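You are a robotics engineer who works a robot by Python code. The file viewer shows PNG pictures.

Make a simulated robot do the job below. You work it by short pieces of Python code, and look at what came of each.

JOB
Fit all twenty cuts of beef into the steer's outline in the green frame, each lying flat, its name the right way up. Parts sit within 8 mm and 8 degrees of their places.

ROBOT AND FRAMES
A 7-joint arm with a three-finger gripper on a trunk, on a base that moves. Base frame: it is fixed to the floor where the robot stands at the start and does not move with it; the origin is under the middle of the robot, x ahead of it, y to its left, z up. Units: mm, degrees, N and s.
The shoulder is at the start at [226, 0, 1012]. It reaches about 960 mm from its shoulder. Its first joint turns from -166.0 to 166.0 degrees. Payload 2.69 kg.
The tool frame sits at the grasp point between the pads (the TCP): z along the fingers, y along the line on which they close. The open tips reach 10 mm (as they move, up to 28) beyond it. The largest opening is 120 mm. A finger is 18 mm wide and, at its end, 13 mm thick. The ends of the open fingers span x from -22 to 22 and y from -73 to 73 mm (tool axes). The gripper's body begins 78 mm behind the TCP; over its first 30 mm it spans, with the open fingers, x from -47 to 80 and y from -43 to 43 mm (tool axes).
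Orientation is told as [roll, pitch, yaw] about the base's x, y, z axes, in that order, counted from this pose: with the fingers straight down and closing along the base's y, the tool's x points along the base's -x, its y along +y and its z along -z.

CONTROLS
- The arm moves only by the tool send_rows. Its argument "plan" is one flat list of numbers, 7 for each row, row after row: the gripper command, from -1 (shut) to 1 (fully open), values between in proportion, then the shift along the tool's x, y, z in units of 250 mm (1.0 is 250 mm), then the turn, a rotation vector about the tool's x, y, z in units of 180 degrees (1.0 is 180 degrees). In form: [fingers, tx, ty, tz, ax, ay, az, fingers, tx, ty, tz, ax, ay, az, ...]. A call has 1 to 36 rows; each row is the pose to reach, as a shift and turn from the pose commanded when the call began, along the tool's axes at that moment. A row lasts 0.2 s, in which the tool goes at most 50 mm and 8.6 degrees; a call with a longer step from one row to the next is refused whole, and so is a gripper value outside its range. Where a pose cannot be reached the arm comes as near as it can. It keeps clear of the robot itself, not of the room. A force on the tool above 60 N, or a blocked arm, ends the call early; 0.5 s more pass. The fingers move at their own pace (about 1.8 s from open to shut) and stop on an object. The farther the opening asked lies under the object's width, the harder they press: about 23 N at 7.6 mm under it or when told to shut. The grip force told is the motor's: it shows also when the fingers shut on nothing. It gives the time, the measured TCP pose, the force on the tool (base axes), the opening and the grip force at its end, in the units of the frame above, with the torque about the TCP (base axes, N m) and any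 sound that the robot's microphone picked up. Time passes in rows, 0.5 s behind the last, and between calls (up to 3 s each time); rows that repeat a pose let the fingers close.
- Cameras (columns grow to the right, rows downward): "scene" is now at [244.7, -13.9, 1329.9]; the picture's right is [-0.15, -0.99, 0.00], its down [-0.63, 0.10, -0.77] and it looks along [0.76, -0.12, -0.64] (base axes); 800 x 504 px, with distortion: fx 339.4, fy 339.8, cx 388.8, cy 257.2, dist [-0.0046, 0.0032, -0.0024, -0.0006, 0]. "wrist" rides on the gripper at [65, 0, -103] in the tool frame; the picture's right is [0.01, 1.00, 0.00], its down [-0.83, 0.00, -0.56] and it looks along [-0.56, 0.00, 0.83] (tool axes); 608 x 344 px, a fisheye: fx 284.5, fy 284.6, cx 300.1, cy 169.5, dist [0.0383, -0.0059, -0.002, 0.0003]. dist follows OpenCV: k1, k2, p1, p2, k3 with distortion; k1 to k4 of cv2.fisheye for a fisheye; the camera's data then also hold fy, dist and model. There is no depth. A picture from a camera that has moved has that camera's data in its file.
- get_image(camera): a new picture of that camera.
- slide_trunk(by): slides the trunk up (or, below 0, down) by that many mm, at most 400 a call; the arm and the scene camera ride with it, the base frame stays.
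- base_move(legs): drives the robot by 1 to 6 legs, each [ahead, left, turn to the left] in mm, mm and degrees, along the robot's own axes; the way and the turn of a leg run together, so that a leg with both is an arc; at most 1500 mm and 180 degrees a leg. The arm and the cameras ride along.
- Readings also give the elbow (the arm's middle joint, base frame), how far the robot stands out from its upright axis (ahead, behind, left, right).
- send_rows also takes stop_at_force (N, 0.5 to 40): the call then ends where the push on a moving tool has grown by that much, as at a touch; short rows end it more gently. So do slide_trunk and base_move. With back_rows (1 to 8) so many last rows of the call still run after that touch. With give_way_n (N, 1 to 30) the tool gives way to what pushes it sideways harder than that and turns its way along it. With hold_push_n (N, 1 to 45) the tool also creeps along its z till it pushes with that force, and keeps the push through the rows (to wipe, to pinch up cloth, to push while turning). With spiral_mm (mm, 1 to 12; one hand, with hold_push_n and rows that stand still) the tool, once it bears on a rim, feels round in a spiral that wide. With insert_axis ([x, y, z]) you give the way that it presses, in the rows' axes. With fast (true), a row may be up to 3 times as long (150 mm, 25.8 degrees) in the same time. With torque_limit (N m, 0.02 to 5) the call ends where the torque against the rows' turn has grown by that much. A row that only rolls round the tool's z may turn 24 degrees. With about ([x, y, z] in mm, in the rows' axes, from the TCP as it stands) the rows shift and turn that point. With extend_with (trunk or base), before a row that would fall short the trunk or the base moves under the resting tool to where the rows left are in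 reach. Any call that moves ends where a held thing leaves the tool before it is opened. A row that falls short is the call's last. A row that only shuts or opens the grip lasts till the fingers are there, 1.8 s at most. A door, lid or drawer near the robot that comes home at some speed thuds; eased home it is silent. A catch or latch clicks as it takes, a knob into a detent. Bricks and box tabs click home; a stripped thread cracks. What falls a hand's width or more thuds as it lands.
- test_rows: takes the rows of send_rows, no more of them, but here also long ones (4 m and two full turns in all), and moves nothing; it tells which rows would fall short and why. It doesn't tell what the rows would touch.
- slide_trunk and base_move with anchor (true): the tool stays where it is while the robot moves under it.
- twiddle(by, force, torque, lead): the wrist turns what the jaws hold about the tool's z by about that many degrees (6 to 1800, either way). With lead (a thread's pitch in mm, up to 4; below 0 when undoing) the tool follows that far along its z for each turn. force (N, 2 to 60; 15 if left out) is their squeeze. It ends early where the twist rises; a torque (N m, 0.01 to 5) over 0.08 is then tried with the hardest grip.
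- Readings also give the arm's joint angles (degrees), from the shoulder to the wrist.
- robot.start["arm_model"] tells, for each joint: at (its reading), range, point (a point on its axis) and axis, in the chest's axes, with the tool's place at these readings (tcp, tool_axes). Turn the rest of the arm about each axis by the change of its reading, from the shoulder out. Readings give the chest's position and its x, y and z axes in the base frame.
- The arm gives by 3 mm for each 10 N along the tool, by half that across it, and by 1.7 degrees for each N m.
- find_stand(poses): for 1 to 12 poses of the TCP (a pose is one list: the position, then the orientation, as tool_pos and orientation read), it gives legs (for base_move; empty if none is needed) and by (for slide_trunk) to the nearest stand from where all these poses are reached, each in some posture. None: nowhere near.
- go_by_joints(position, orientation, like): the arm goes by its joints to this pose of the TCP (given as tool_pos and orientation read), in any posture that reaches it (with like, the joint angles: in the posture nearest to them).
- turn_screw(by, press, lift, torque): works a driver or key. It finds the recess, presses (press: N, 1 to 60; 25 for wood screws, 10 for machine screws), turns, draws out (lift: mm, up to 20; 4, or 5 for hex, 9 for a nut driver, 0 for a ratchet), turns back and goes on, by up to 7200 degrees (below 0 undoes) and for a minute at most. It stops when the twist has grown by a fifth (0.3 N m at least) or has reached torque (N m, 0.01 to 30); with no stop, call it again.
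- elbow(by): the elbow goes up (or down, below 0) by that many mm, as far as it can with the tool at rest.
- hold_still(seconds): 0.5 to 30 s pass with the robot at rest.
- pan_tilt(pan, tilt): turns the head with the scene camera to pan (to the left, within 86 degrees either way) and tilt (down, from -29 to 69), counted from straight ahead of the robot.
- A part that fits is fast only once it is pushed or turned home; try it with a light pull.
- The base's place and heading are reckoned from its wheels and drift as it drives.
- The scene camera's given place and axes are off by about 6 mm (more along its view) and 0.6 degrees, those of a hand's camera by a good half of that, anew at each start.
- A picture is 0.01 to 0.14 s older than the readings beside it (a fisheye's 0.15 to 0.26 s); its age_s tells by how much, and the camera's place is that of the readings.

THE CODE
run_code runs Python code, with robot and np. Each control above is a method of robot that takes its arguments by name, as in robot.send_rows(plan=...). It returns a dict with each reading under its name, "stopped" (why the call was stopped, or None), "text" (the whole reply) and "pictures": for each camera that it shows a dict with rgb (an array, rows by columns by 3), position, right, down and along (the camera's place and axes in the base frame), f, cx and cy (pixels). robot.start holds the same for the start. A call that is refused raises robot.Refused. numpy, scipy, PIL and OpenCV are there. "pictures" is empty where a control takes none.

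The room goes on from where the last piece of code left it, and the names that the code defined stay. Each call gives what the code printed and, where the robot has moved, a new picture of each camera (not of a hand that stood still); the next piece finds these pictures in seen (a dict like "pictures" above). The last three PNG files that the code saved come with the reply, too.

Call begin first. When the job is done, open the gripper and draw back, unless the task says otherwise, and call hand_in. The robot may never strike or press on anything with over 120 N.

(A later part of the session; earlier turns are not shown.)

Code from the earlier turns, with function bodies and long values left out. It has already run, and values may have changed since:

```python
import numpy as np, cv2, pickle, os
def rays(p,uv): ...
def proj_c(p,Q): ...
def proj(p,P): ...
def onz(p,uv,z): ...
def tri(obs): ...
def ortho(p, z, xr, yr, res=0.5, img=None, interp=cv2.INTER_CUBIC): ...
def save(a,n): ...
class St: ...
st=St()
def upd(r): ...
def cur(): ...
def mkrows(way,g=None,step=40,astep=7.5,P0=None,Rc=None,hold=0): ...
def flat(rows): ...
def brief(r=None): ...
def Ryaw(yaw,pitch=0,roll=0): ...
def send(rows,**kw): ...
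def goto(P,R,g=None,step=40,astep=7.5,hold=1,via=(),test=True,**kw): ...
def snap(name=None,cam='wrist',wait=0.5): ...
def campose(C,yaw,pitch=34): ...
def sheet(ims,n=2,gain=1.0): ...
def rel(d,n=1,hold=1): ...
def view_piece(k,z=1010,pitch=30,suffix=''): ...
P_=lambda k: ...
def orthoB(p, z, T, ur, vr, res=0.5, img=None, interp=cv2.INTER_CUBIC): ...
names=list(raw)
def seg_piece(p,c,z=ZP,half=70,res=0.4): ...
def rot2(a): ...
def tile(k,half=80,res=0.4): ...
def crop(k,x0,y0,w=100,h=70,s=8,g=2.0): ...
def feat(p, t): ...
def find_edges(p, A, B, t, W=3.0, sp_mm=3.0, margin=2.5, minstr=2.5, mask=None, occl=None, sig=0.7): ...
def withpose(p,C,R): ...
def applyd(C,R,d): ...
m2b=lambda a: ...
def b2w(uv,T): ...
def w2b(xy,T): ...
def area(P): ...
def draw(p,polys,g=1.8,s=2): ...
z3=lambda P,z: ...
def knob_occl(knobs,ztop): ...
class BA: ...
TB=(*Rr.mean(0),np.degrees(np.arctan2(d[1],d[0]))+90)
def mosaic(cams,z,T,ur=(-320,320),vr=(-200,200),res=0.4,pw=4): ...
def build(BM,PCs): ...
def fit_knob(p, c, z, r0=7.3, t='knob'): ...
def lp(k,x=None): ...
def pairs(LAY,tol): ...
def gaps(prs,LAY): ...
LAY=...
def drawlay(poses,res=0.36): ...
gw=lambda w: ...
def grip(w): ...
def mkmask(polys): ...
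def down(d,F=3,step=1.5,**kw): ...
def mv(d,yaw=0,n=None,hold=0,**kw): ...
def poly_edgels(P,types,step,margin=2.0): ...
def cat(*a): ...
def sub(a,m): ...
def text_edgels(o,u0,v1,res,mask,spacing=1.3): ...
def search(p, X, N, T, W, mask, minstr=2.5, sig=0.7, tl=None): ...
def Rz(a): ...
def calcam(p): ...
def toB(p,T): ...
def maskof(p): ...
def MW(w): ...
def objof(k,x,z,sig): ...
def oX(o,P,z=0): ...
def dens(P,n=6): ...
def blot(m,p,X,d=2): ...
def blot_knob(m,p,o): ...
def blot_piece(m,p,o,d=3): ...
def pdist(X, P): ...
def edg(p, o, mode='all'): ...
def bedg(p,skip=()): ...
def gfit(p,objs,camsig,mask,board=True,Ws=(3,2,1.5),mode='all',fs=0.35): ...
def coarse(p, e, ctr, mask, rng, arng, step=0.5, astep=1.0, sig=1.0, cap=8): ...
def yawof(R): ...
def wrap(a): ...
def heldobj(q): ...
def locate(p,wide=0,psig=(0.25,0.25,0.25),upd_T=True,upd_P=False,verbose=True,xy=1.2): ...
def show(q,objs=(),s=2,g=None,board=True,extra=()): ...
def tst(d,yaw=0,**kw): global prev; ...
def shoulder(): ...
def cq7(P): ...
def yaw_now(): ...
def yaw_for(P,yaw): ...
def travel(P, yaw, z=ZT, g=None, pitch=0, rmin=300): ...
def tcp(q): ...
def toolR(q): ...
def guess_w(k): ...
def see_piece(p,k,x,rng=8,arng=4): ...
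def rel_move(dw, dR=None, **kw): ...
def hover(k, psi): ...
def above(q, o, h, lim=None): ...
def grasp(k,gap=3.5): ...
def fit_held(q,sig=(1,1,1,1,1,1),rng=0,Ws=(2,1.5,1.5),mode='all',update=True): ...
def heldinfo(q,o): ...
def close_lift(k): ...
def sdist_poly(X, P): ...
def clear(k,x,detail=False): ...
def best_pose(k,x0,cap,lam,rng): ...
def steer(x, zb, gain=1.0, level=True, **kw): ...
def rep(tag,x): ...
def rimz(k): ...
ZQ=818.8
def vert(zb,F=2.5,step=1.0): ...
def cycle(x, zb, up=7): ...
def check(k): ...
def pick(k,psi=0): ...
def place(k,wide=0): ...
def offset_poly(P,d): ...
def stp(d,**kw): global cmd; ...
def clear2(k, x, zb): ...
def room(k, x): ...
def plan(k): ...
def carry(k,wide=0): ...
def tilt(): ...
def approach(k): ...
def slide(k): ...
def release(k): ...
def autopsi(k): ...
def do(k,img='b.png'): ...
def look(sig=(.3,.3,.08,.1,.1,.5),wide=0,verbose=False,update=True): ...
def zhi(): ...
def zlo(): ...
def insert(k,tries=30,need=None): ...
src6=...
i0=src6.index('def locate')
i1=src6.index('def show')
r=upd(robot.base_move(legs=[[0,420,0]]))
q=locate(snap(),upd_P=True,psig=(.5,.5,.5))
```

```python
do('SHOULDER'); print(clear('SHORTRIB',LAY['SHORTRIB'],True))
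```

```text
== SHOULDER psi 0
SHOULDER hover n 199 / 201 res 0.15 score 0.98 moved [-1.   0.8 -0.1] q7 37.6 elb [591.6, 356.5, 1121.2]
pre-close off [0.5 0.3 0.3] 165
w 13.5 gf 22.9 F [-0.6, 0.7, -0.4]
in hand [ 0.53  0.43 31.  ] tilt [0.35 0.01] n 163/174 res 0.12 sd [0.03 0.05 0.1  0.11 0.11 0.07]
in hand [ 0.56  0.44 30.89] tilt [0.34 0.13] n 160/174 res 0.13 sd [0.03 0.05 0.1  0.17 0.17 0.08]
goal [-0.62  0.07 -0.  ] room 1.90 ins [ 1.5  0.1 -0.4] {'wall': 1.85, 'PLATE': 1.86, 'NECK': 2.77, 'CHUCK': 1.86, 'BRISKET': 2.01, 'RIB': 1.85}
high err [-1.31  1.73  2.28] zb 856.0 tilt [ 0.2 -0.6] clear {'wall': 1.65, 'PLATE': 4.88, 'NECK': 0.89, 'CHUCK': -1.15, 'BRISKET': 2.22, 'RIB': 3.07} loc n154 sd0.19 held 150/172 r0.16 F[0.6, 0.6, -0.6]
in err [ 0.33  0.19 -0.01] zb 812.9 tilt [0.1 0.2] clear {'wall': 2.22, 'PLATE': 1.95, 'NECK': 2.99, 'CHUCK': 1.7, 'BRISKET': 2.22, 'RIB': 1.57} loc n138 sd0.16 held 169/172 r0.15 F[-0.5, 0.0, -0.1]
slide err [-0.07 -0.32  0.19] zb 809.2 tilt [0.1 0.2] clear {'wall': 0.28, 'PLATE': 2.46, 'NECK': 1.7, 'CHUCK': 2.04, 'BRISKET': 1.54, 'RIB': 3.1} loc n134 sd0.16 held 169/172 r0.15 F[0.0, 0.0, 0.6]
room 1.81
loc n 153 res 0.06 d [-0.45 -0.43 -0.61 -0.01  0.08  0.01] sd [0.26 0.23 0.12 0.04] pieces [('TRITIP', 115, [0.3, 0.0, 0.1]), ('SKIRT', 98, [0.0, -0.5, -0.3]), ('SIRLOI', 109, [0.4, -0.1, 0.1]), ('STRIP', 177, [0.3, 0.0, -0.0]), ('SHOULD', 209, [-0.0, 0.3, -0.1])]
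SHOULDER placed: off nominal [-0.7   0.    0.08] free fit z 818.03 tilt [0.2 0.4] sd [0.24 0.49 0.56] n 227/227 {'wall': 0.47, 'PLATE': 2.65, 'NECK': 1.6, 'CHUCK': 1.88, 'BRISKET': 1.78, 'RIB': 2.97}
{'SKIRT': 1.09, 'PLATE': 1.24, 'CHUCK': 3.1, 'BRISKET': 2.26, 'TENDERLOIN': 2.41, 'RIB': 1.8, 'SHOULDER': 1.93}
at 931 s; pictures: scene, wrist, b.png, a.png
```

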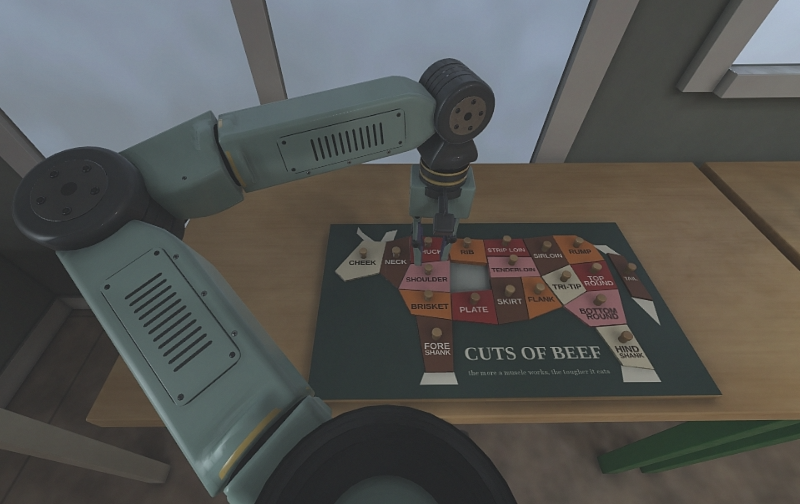

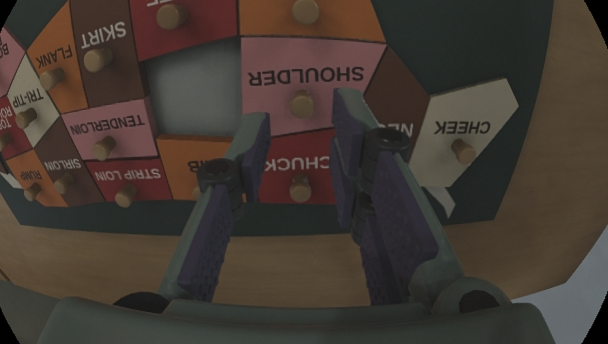

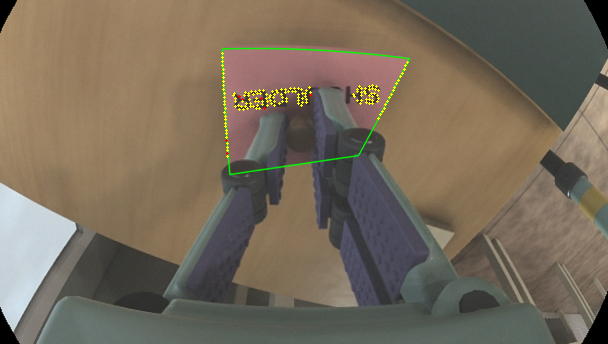

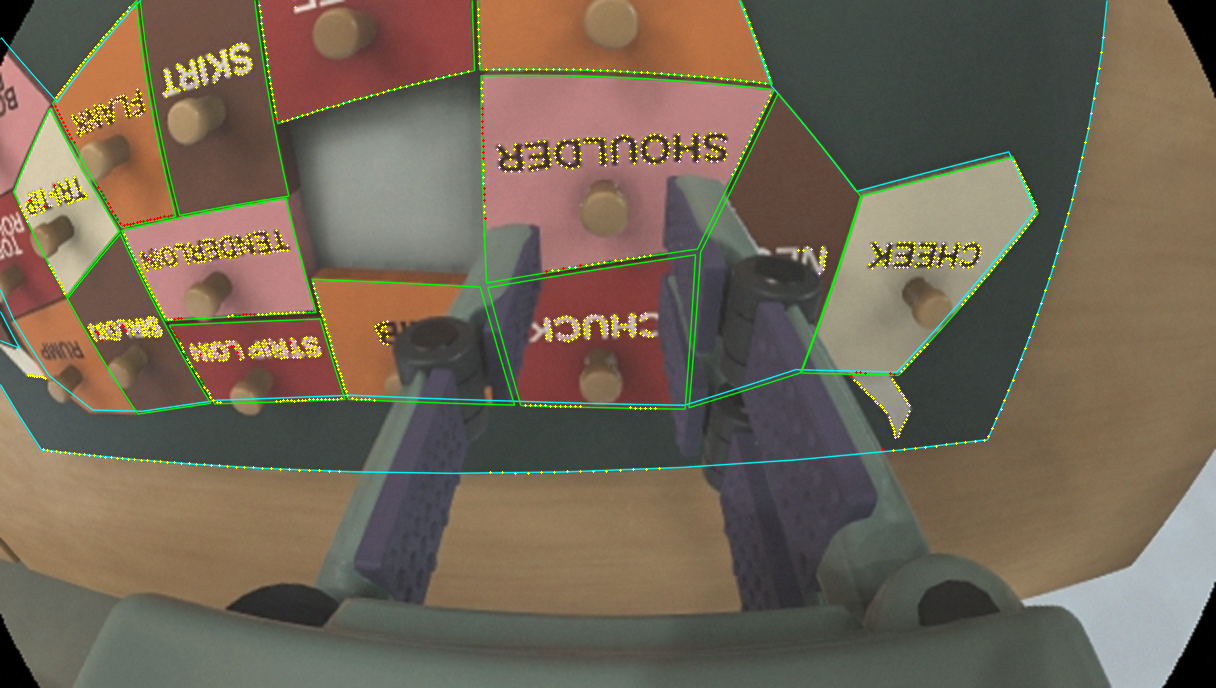

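```python
do('SHORTRIB')
```

```text
== SHORTRIB psi 20
SHORTRIB hover n 218 / 218 res 0.11 score 0.99 moved [1.  0.2 0.1] q7 142.8 elb [414.1, 354.4, 1057.7]
pre-close off [-0.   0.5  0.3] 178
w 13.2 gf 22.7 F [0.6, -0.1, -0.4]
in hand [-0.21  0.7  31.04] tilt [0.3  0.16] n 149/149 res 0.11 sd [0.06 0.04 0.12 0.11 0.11 0.11]
in hand [-0.22  0.73 31.02] tilt [0.27 0.25] n 141/149 res 0.12 sd [0.06 0.05 0.12 0.17 0.18 0.14]
goal [0. 0. 0.] room 6.00 ins [-0.4  0.3  0.1] {'SKIRT': 1.52, 'PLATE': 1.54, 'CHUCK': 2.59, 'BRISKET': 2.15, 'TENDERLOIN': 2.87, 'RIB': 1.59, 'SHOULDER': 1.51}
high err [-1.55  2.55  0.34] zb 856.6 tilt [-0.2 -0.3] clear {'SKIRT': 3.08, 'PLATE': 3.98, 'CHUCK': 0.07, 'BRISKET': 3.94, 'TENDERLOIN': 4.61, 'RIB': -0.88, 'SHOULDER': -0.43} loc n100 sd0.19 held 144/149 r0.14 F[-0.1, 1.1, 0.0]
in err [0.47 0.94 0.33] zb 815.7 tilt [-0.1  0.3] clear {'SKIRT': 0.99, 'PLATE': 2.19, 'CHUCK': 2.4, 'BRISKET': 3.17, 'TENDERLOIN': 2.51, 'RIB': 0.47, 'SHOULDER': 1.76} loc n54 sd0.15 held 149/149 r0.10 F[-1.1, -0.3, -0.6]
in err [0.44 0.98 0.33] zb 814.0 tilt [-0.1  0.3] clear {'SKIRT': 1.03, 'PLATE': 2.23, 'CHUCK': 2.35, 'BRISKET': 3.18, 'TENDERLOIN': 2.55, 'RIB': 0.44, 'SHOULDER': 1.72} loc n49 sd0.15 held 149/149 r0.09 F[0.2, 0.2, 0.3]
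slide err [-0.08 -0.31 -0.18] zb 809.6 tilt [-0.1  0.4] clear {'SKIRT': 1.18, 'PLATE': 1.08, 'CHUCK': 3.26, 'BRISKET': 1.98, 'TENDERLOIN': 2.4, 'RIB': 2.01, 'SHOULDER': 1.74} loc n45 sd0.15 held 150/150 r0.10 F[-0.4, 0.1, -0.7]
room 6.00
loc n 89 res 0.06 d [ 0.25  0.03  0.06 -0.05  0.02 -0.08] sd [0.25 0.25 0.12 0.04] pieces [('RUMP', 126, [0.4, 0.2, -0.0]), ('TRITIP', 48, [0.3, -0.2, -0.1]), ('PLATE', 58, [0.1, 0.1, 0.3]), ('SIRLOI', 133, [0.3, -0.0, 0.0]), ('SHORTR', 202, [0.1, 0.0, -0.3])]
SHORTRIB placed: off nominal [-0.01 -0.27 -0.47] free fit z 818.27 tilt [-0.2  0.7] sd [0.32 0.44 0.63] n 207/207 {'SKIRT': 1.16, 'PLATE': 0.97, 'CHUCK': 3.29, 'BRISKET': 2.1, 'TENDERLOIN': 2.3, 'RIB': 1.91, 'SHOULDER': 1.79}
at 962 s; pictures: scene, wrist, b.png, a.png
```

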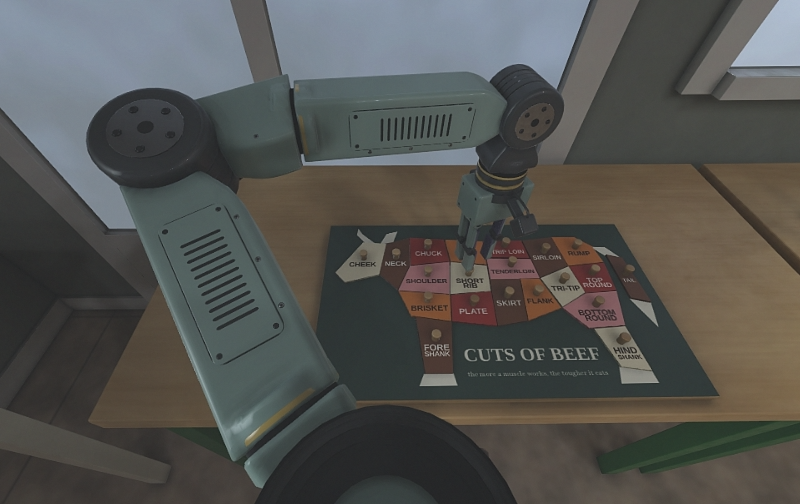

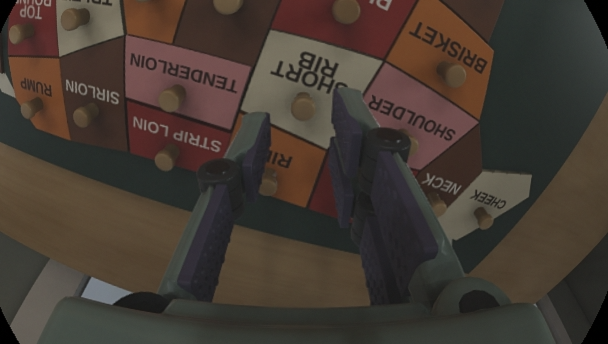

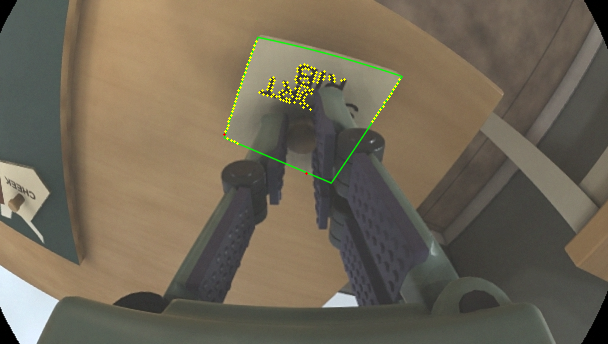

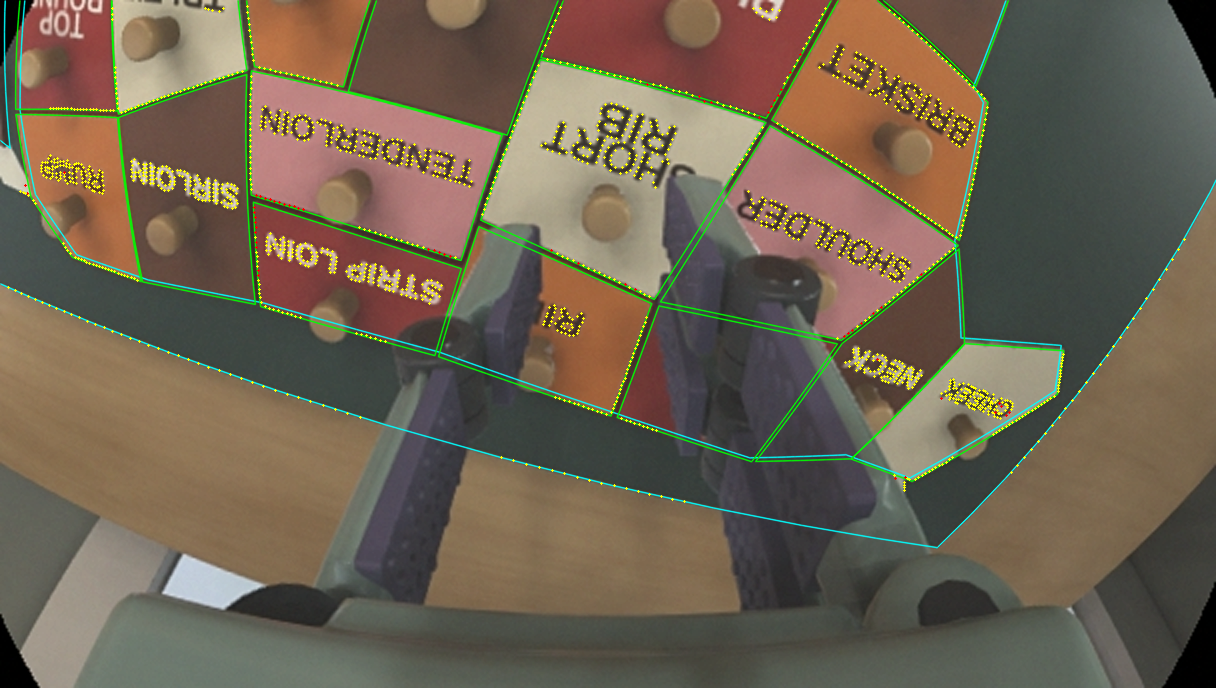

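```python
rel_move([0,0,50]); grip(120); FV=[]
for c,yw,pt in (((-170,30),0,0),((-60,10),0,0),((60,20),0,0),((190,10),0,0),((190,-20),150,20),((60,10),160,20),((-60,20),170,20),((-120,-30),176,0),((-180,60),176,20)):
    try: travel([*b2w(c,st.T),935],st.T[2]+yw,z=935,pitch=pt)
    except RuntimeError as e: print(c,e); continue
    q=locate(snap(),verbose=False,psig=(.6,.6,.6)); FV.append(q); print(c,q['n'],round(q['res'],2),st.last['elbow'])
for k in names:
    obs=[(q,o) for q in FV for o in q['objs'] if o['k']==k and o['n']>35 and o['n']>0.7*o['nvis']]
    X=np.array([np.r_[o['t'][:2],yawof(o['R'])] for q,o in obs]); S_=np.array([(o['t']-q['position'])[:2]/(q['position'][2]-ZQ) for q,o in obs])
    A=np.zeros((2*len(obs),3)); A[0::2,0]=1;A[1::2,1]=1;A[:,2]=S_.ravel(); sol=np.linalg.lstsq(A,X[:,:2].ravel(),rcond=None)[0]
    print('%-12s views %d off %s turn %.1f  height over floor level %.1f spread %.2f'%(k,len(obs),(X[:,:2].mean(0)-LAY[k][:2]).round(1),X[:,2].mean()-LAY[k][2],sol[2],X[:,:2].std(0).max()))
save(mosaic(FV,ZQ,(0,0,90),(-310,310),(-185,185),0.4,pw=8)*1.8,'a.png')
print(st.T,TB)
```

```text
(-170, 30) 177 0.07 [737.5, 306.1, 1106.4]
(-60, 10) 134 0.1 [804.2, 230.2, 1134.2]
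(60, 20) 138 0.07 [861.4, 117.5, 1135.6]
(190, 10) 177 0.08 [876.2, -9.6, 1138.3]
(190, -20) 431 0.09 [877.7, 14.0, 1132.5]
(60, 10) 541 0.09 [857.8, 142.1, 1125.0]
(-60, 20) 374 0.09 [795.7, 255.9, 1099.2]
(-120, -30) 265 0.13 [757.2, 289.8, 1105.1]
(-180, 60) 266 0.1 [714.8, 326.4, 1074.0]
NECK         views 6 off [-1.1 -0. ] turn -0.1  height over floor level 0.3 spread 0.17
SIRLOIN      views 5 off [1.1 0.3] turn 0.1  height over floor level 0.3 spread 0.14
RUMP         views 3 off [0.3 0.4] turn -0.1  height over floor level 0.2 spread 0.11
SKIRT        views 8 off [-0.1 -0.4] turn -0.2  height over floor level 0.3 spread 0.17
TRITIP       views 7 off [1.6 0.7] turn 0.4  height over floor level 0.3 spread 0.18
PLATE        views 7 off [-0.2  0. ] turn -0.1  height over floor level 0.3 spread 0.15
FLANK        views 6 off [ 0.4 -0.6] turn -0.2  height over floor level 0.3 spread 0.17
CHUCK        views 5 off [-1.   0.5] turn 0.1  height over floor level 0.2 spread 0.10
STRIP        views 6 off [0.2 0.5] turn -0.1  height over floor level 0.3 spread 0.16
OXTAIL       views 4 off [0.6 0.3] turn 0.1  height over floor level 0.5 spread 0.16
SHOULDER     views 7 off [-0.7 -0.1] turn 0.0  height over floor level 0.2 spread 0.13
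CHEEK        views 3 off [-0.   0.1] turn -0.1  height over floor level 0.2 spread 0.06
SHORTRIB     views 8 off [ 0.1 -0.3] turn -0.5  height over floor level 0.2 spread 0.16
FORESHANK    views 4 off [ 0.3 -0.8] turn -0.2  height over floor level 0.2 spread 0.11
HINDSHANK    views 1 off [-0.1 -0.5] turn 0.3  height over floor level 17.2 spread 0.00
BOTTOMROUND  views 6 off [ 0.6 -0. ] turn -0.2  height over floor level 0.3 spread 0.13
TENDERLOIN   views 9 off [ 1.1 -0.9] turn 0.1  height over floor level 0.2 spread 0.14
TOPROUND     views 5 off [0.7 0. ] turn 0.1  height over floor level 0.3 spread 0.14
BRISKET      views 7 off [-0.4 -0.5] turn 0.1  height over floor level 0.2 spread 0.11
RIB          views 6 off [0.2 0.4] turn -0.1  height over floor level 0.2 spread 0.11
(np.float64(860.0762305357368), np.float64(-180.09279387991577), np.float64(-3.1251341041580076)) (np.float64(857.7352460664345), np.float64(-181.84984870183638), np.float64(-3.5014324720686005))
at 984 s; pictures: scene, wrist, a.png
```

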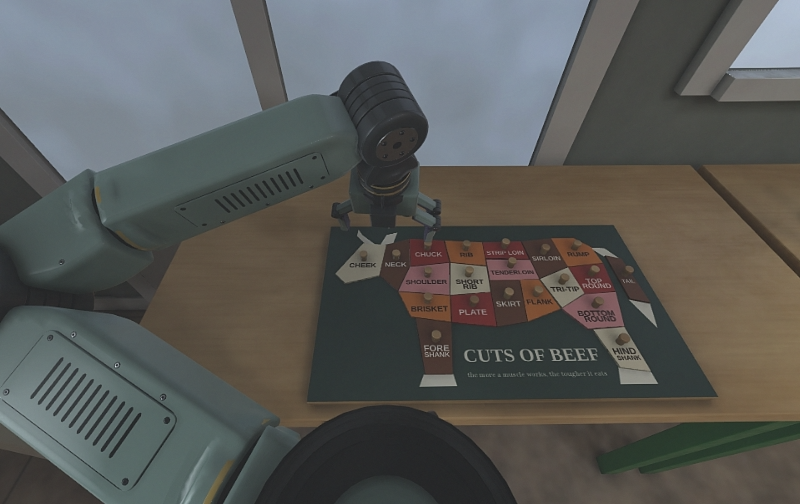

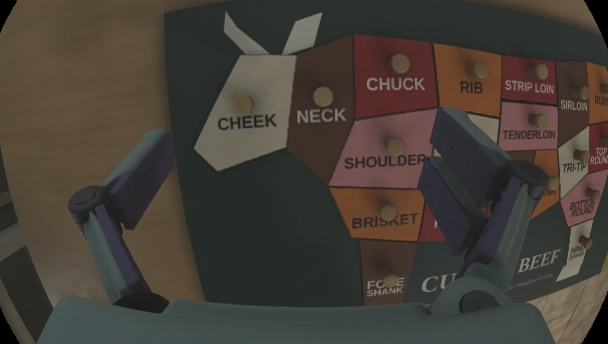

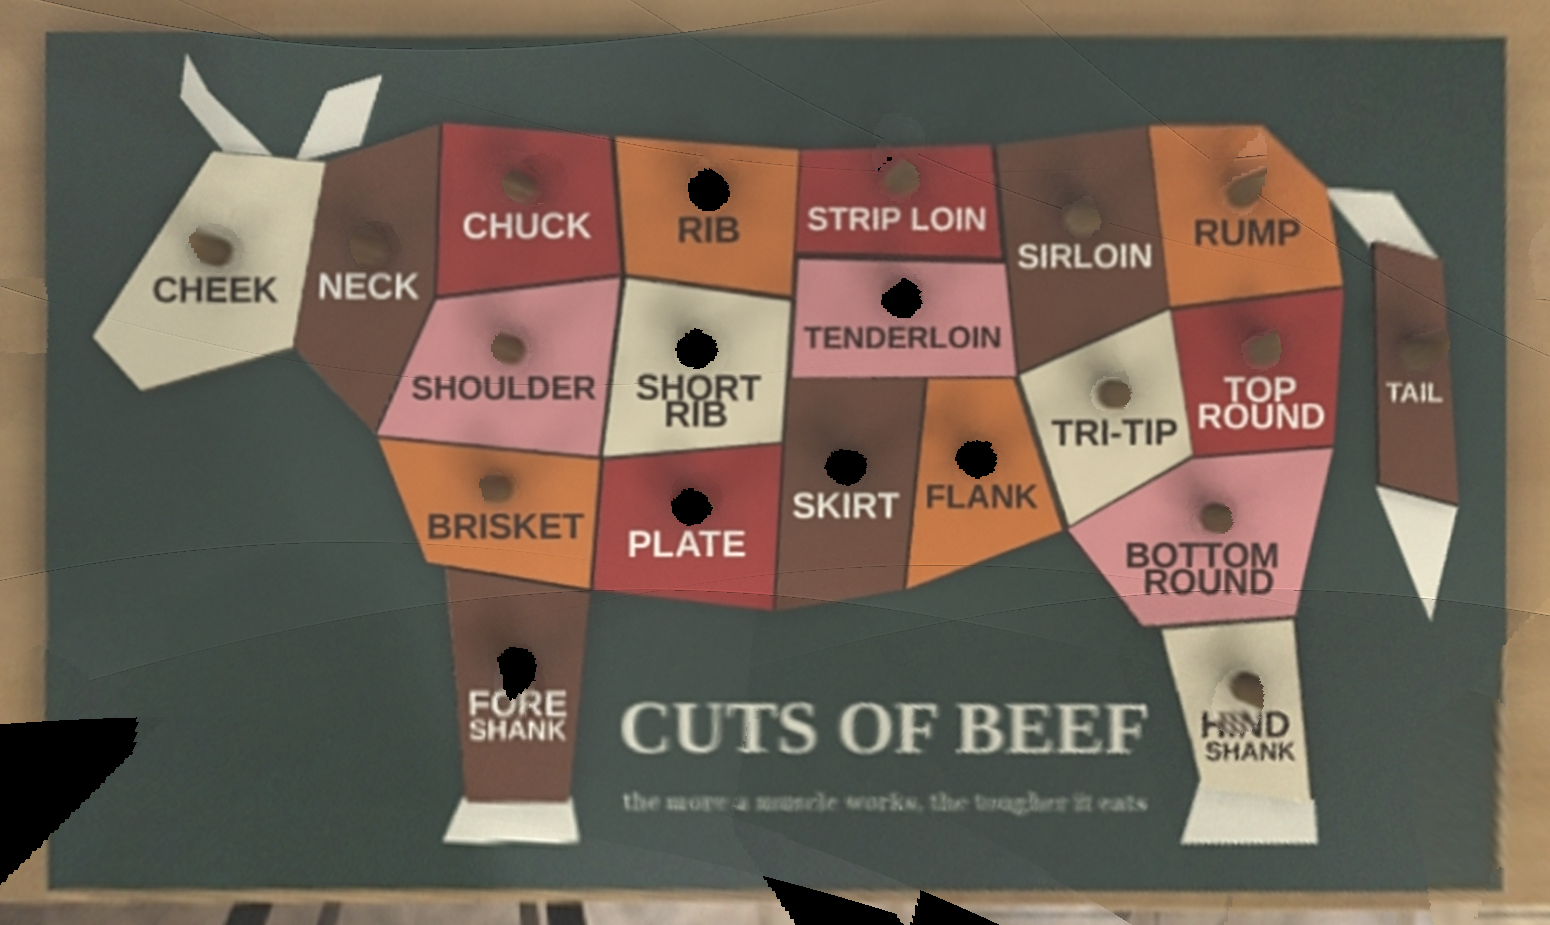

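```python
for c,yw,pt in (((120,-90),90,0),((200,-110),20,0)):
    travel([*b2w(c,st.T),935],st.T[2]+yw,z=935,pitch=pt); q=locate(snap(),verbose=False,psig=(.6,.6,.6)); FV.append(q)
k='HINDSHANK'
obs=[(q,o) for q in FV for o in q['objs'] if o['k']==k and o['n']>35 and o['n']>0.7*o['nvis']]
X=np.array([np.r_[o['t'][:2],yawof(o['R'])] for q,o in obs]); S_=np.array([(o['t']-q['position'])[:2]/(q['position'][2]-ZQ) for q,o in obs])
A=np.zeros((2*len(obs),3)); A[0::2,0]=1;A[1::2,1]=1;A[:,2]=S_.ravel(); sol=np.linalg.lstsq(A,X[:,:2].ravel(),rcond=None)[0]
print(k,len(obs),(X.mean(0)-LAY[k]).round(1),'height',sol[2].round(1))
travel([880,120,1010],100,z=1000)
r=upd(robot.base_move(legs=[[-280,-80,0]])); print(r['stopped']); r=upd(robot.pan_tilt(pan=-12,tilt=40)); r=upd(robot.hold_still(seconds=3)); brief()
p=snap('final','scene'); save(cv2.resize(p['rgb'][140:360,140:720],None,fx=2.6,fy=2.6,interpolation=cv2.INTER_CUBIC)*1.3,'a.png')
```

```text
HINDSHANK 3 [-0.1 -0.5  0.3] height 0.1
None
t 1001.4 pos [592.1, 58.0, 1008.2] ori [0.4, 0.2, 100.1] F [-0.1, -0.4, -0.1] w 119.6 gf 0.1 q [-84.2, 107.1, 60.6, 118.5, 59.5, 105.8, 32.9] elb [336.5, 288.2, 1132.7] stop None
at 1002 s; pictures: scene, wrist, a.png
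```

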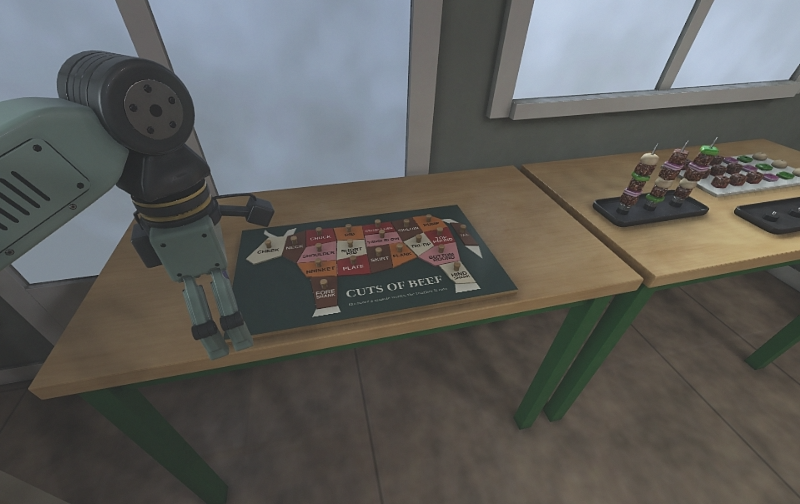

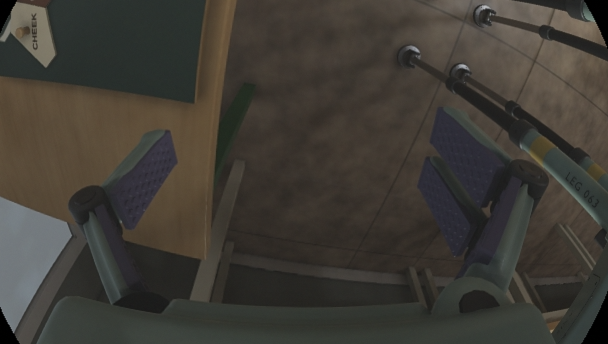

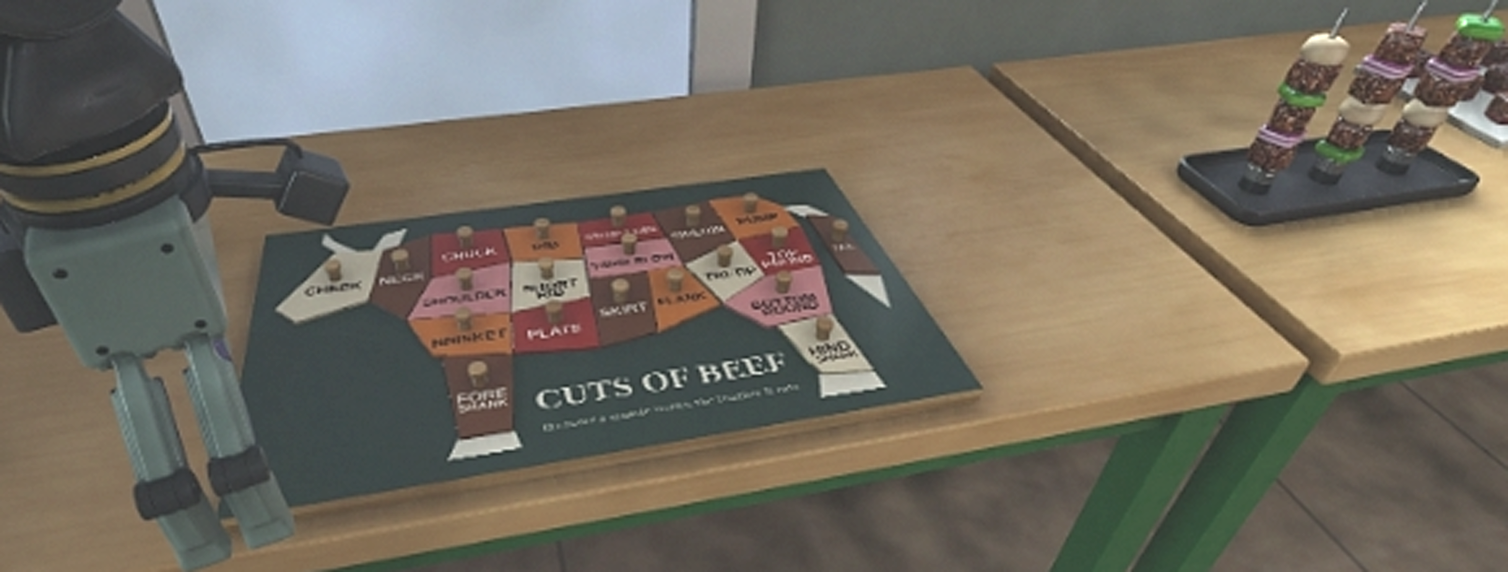

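Request:
hand_in()

```text
Handed in.
```

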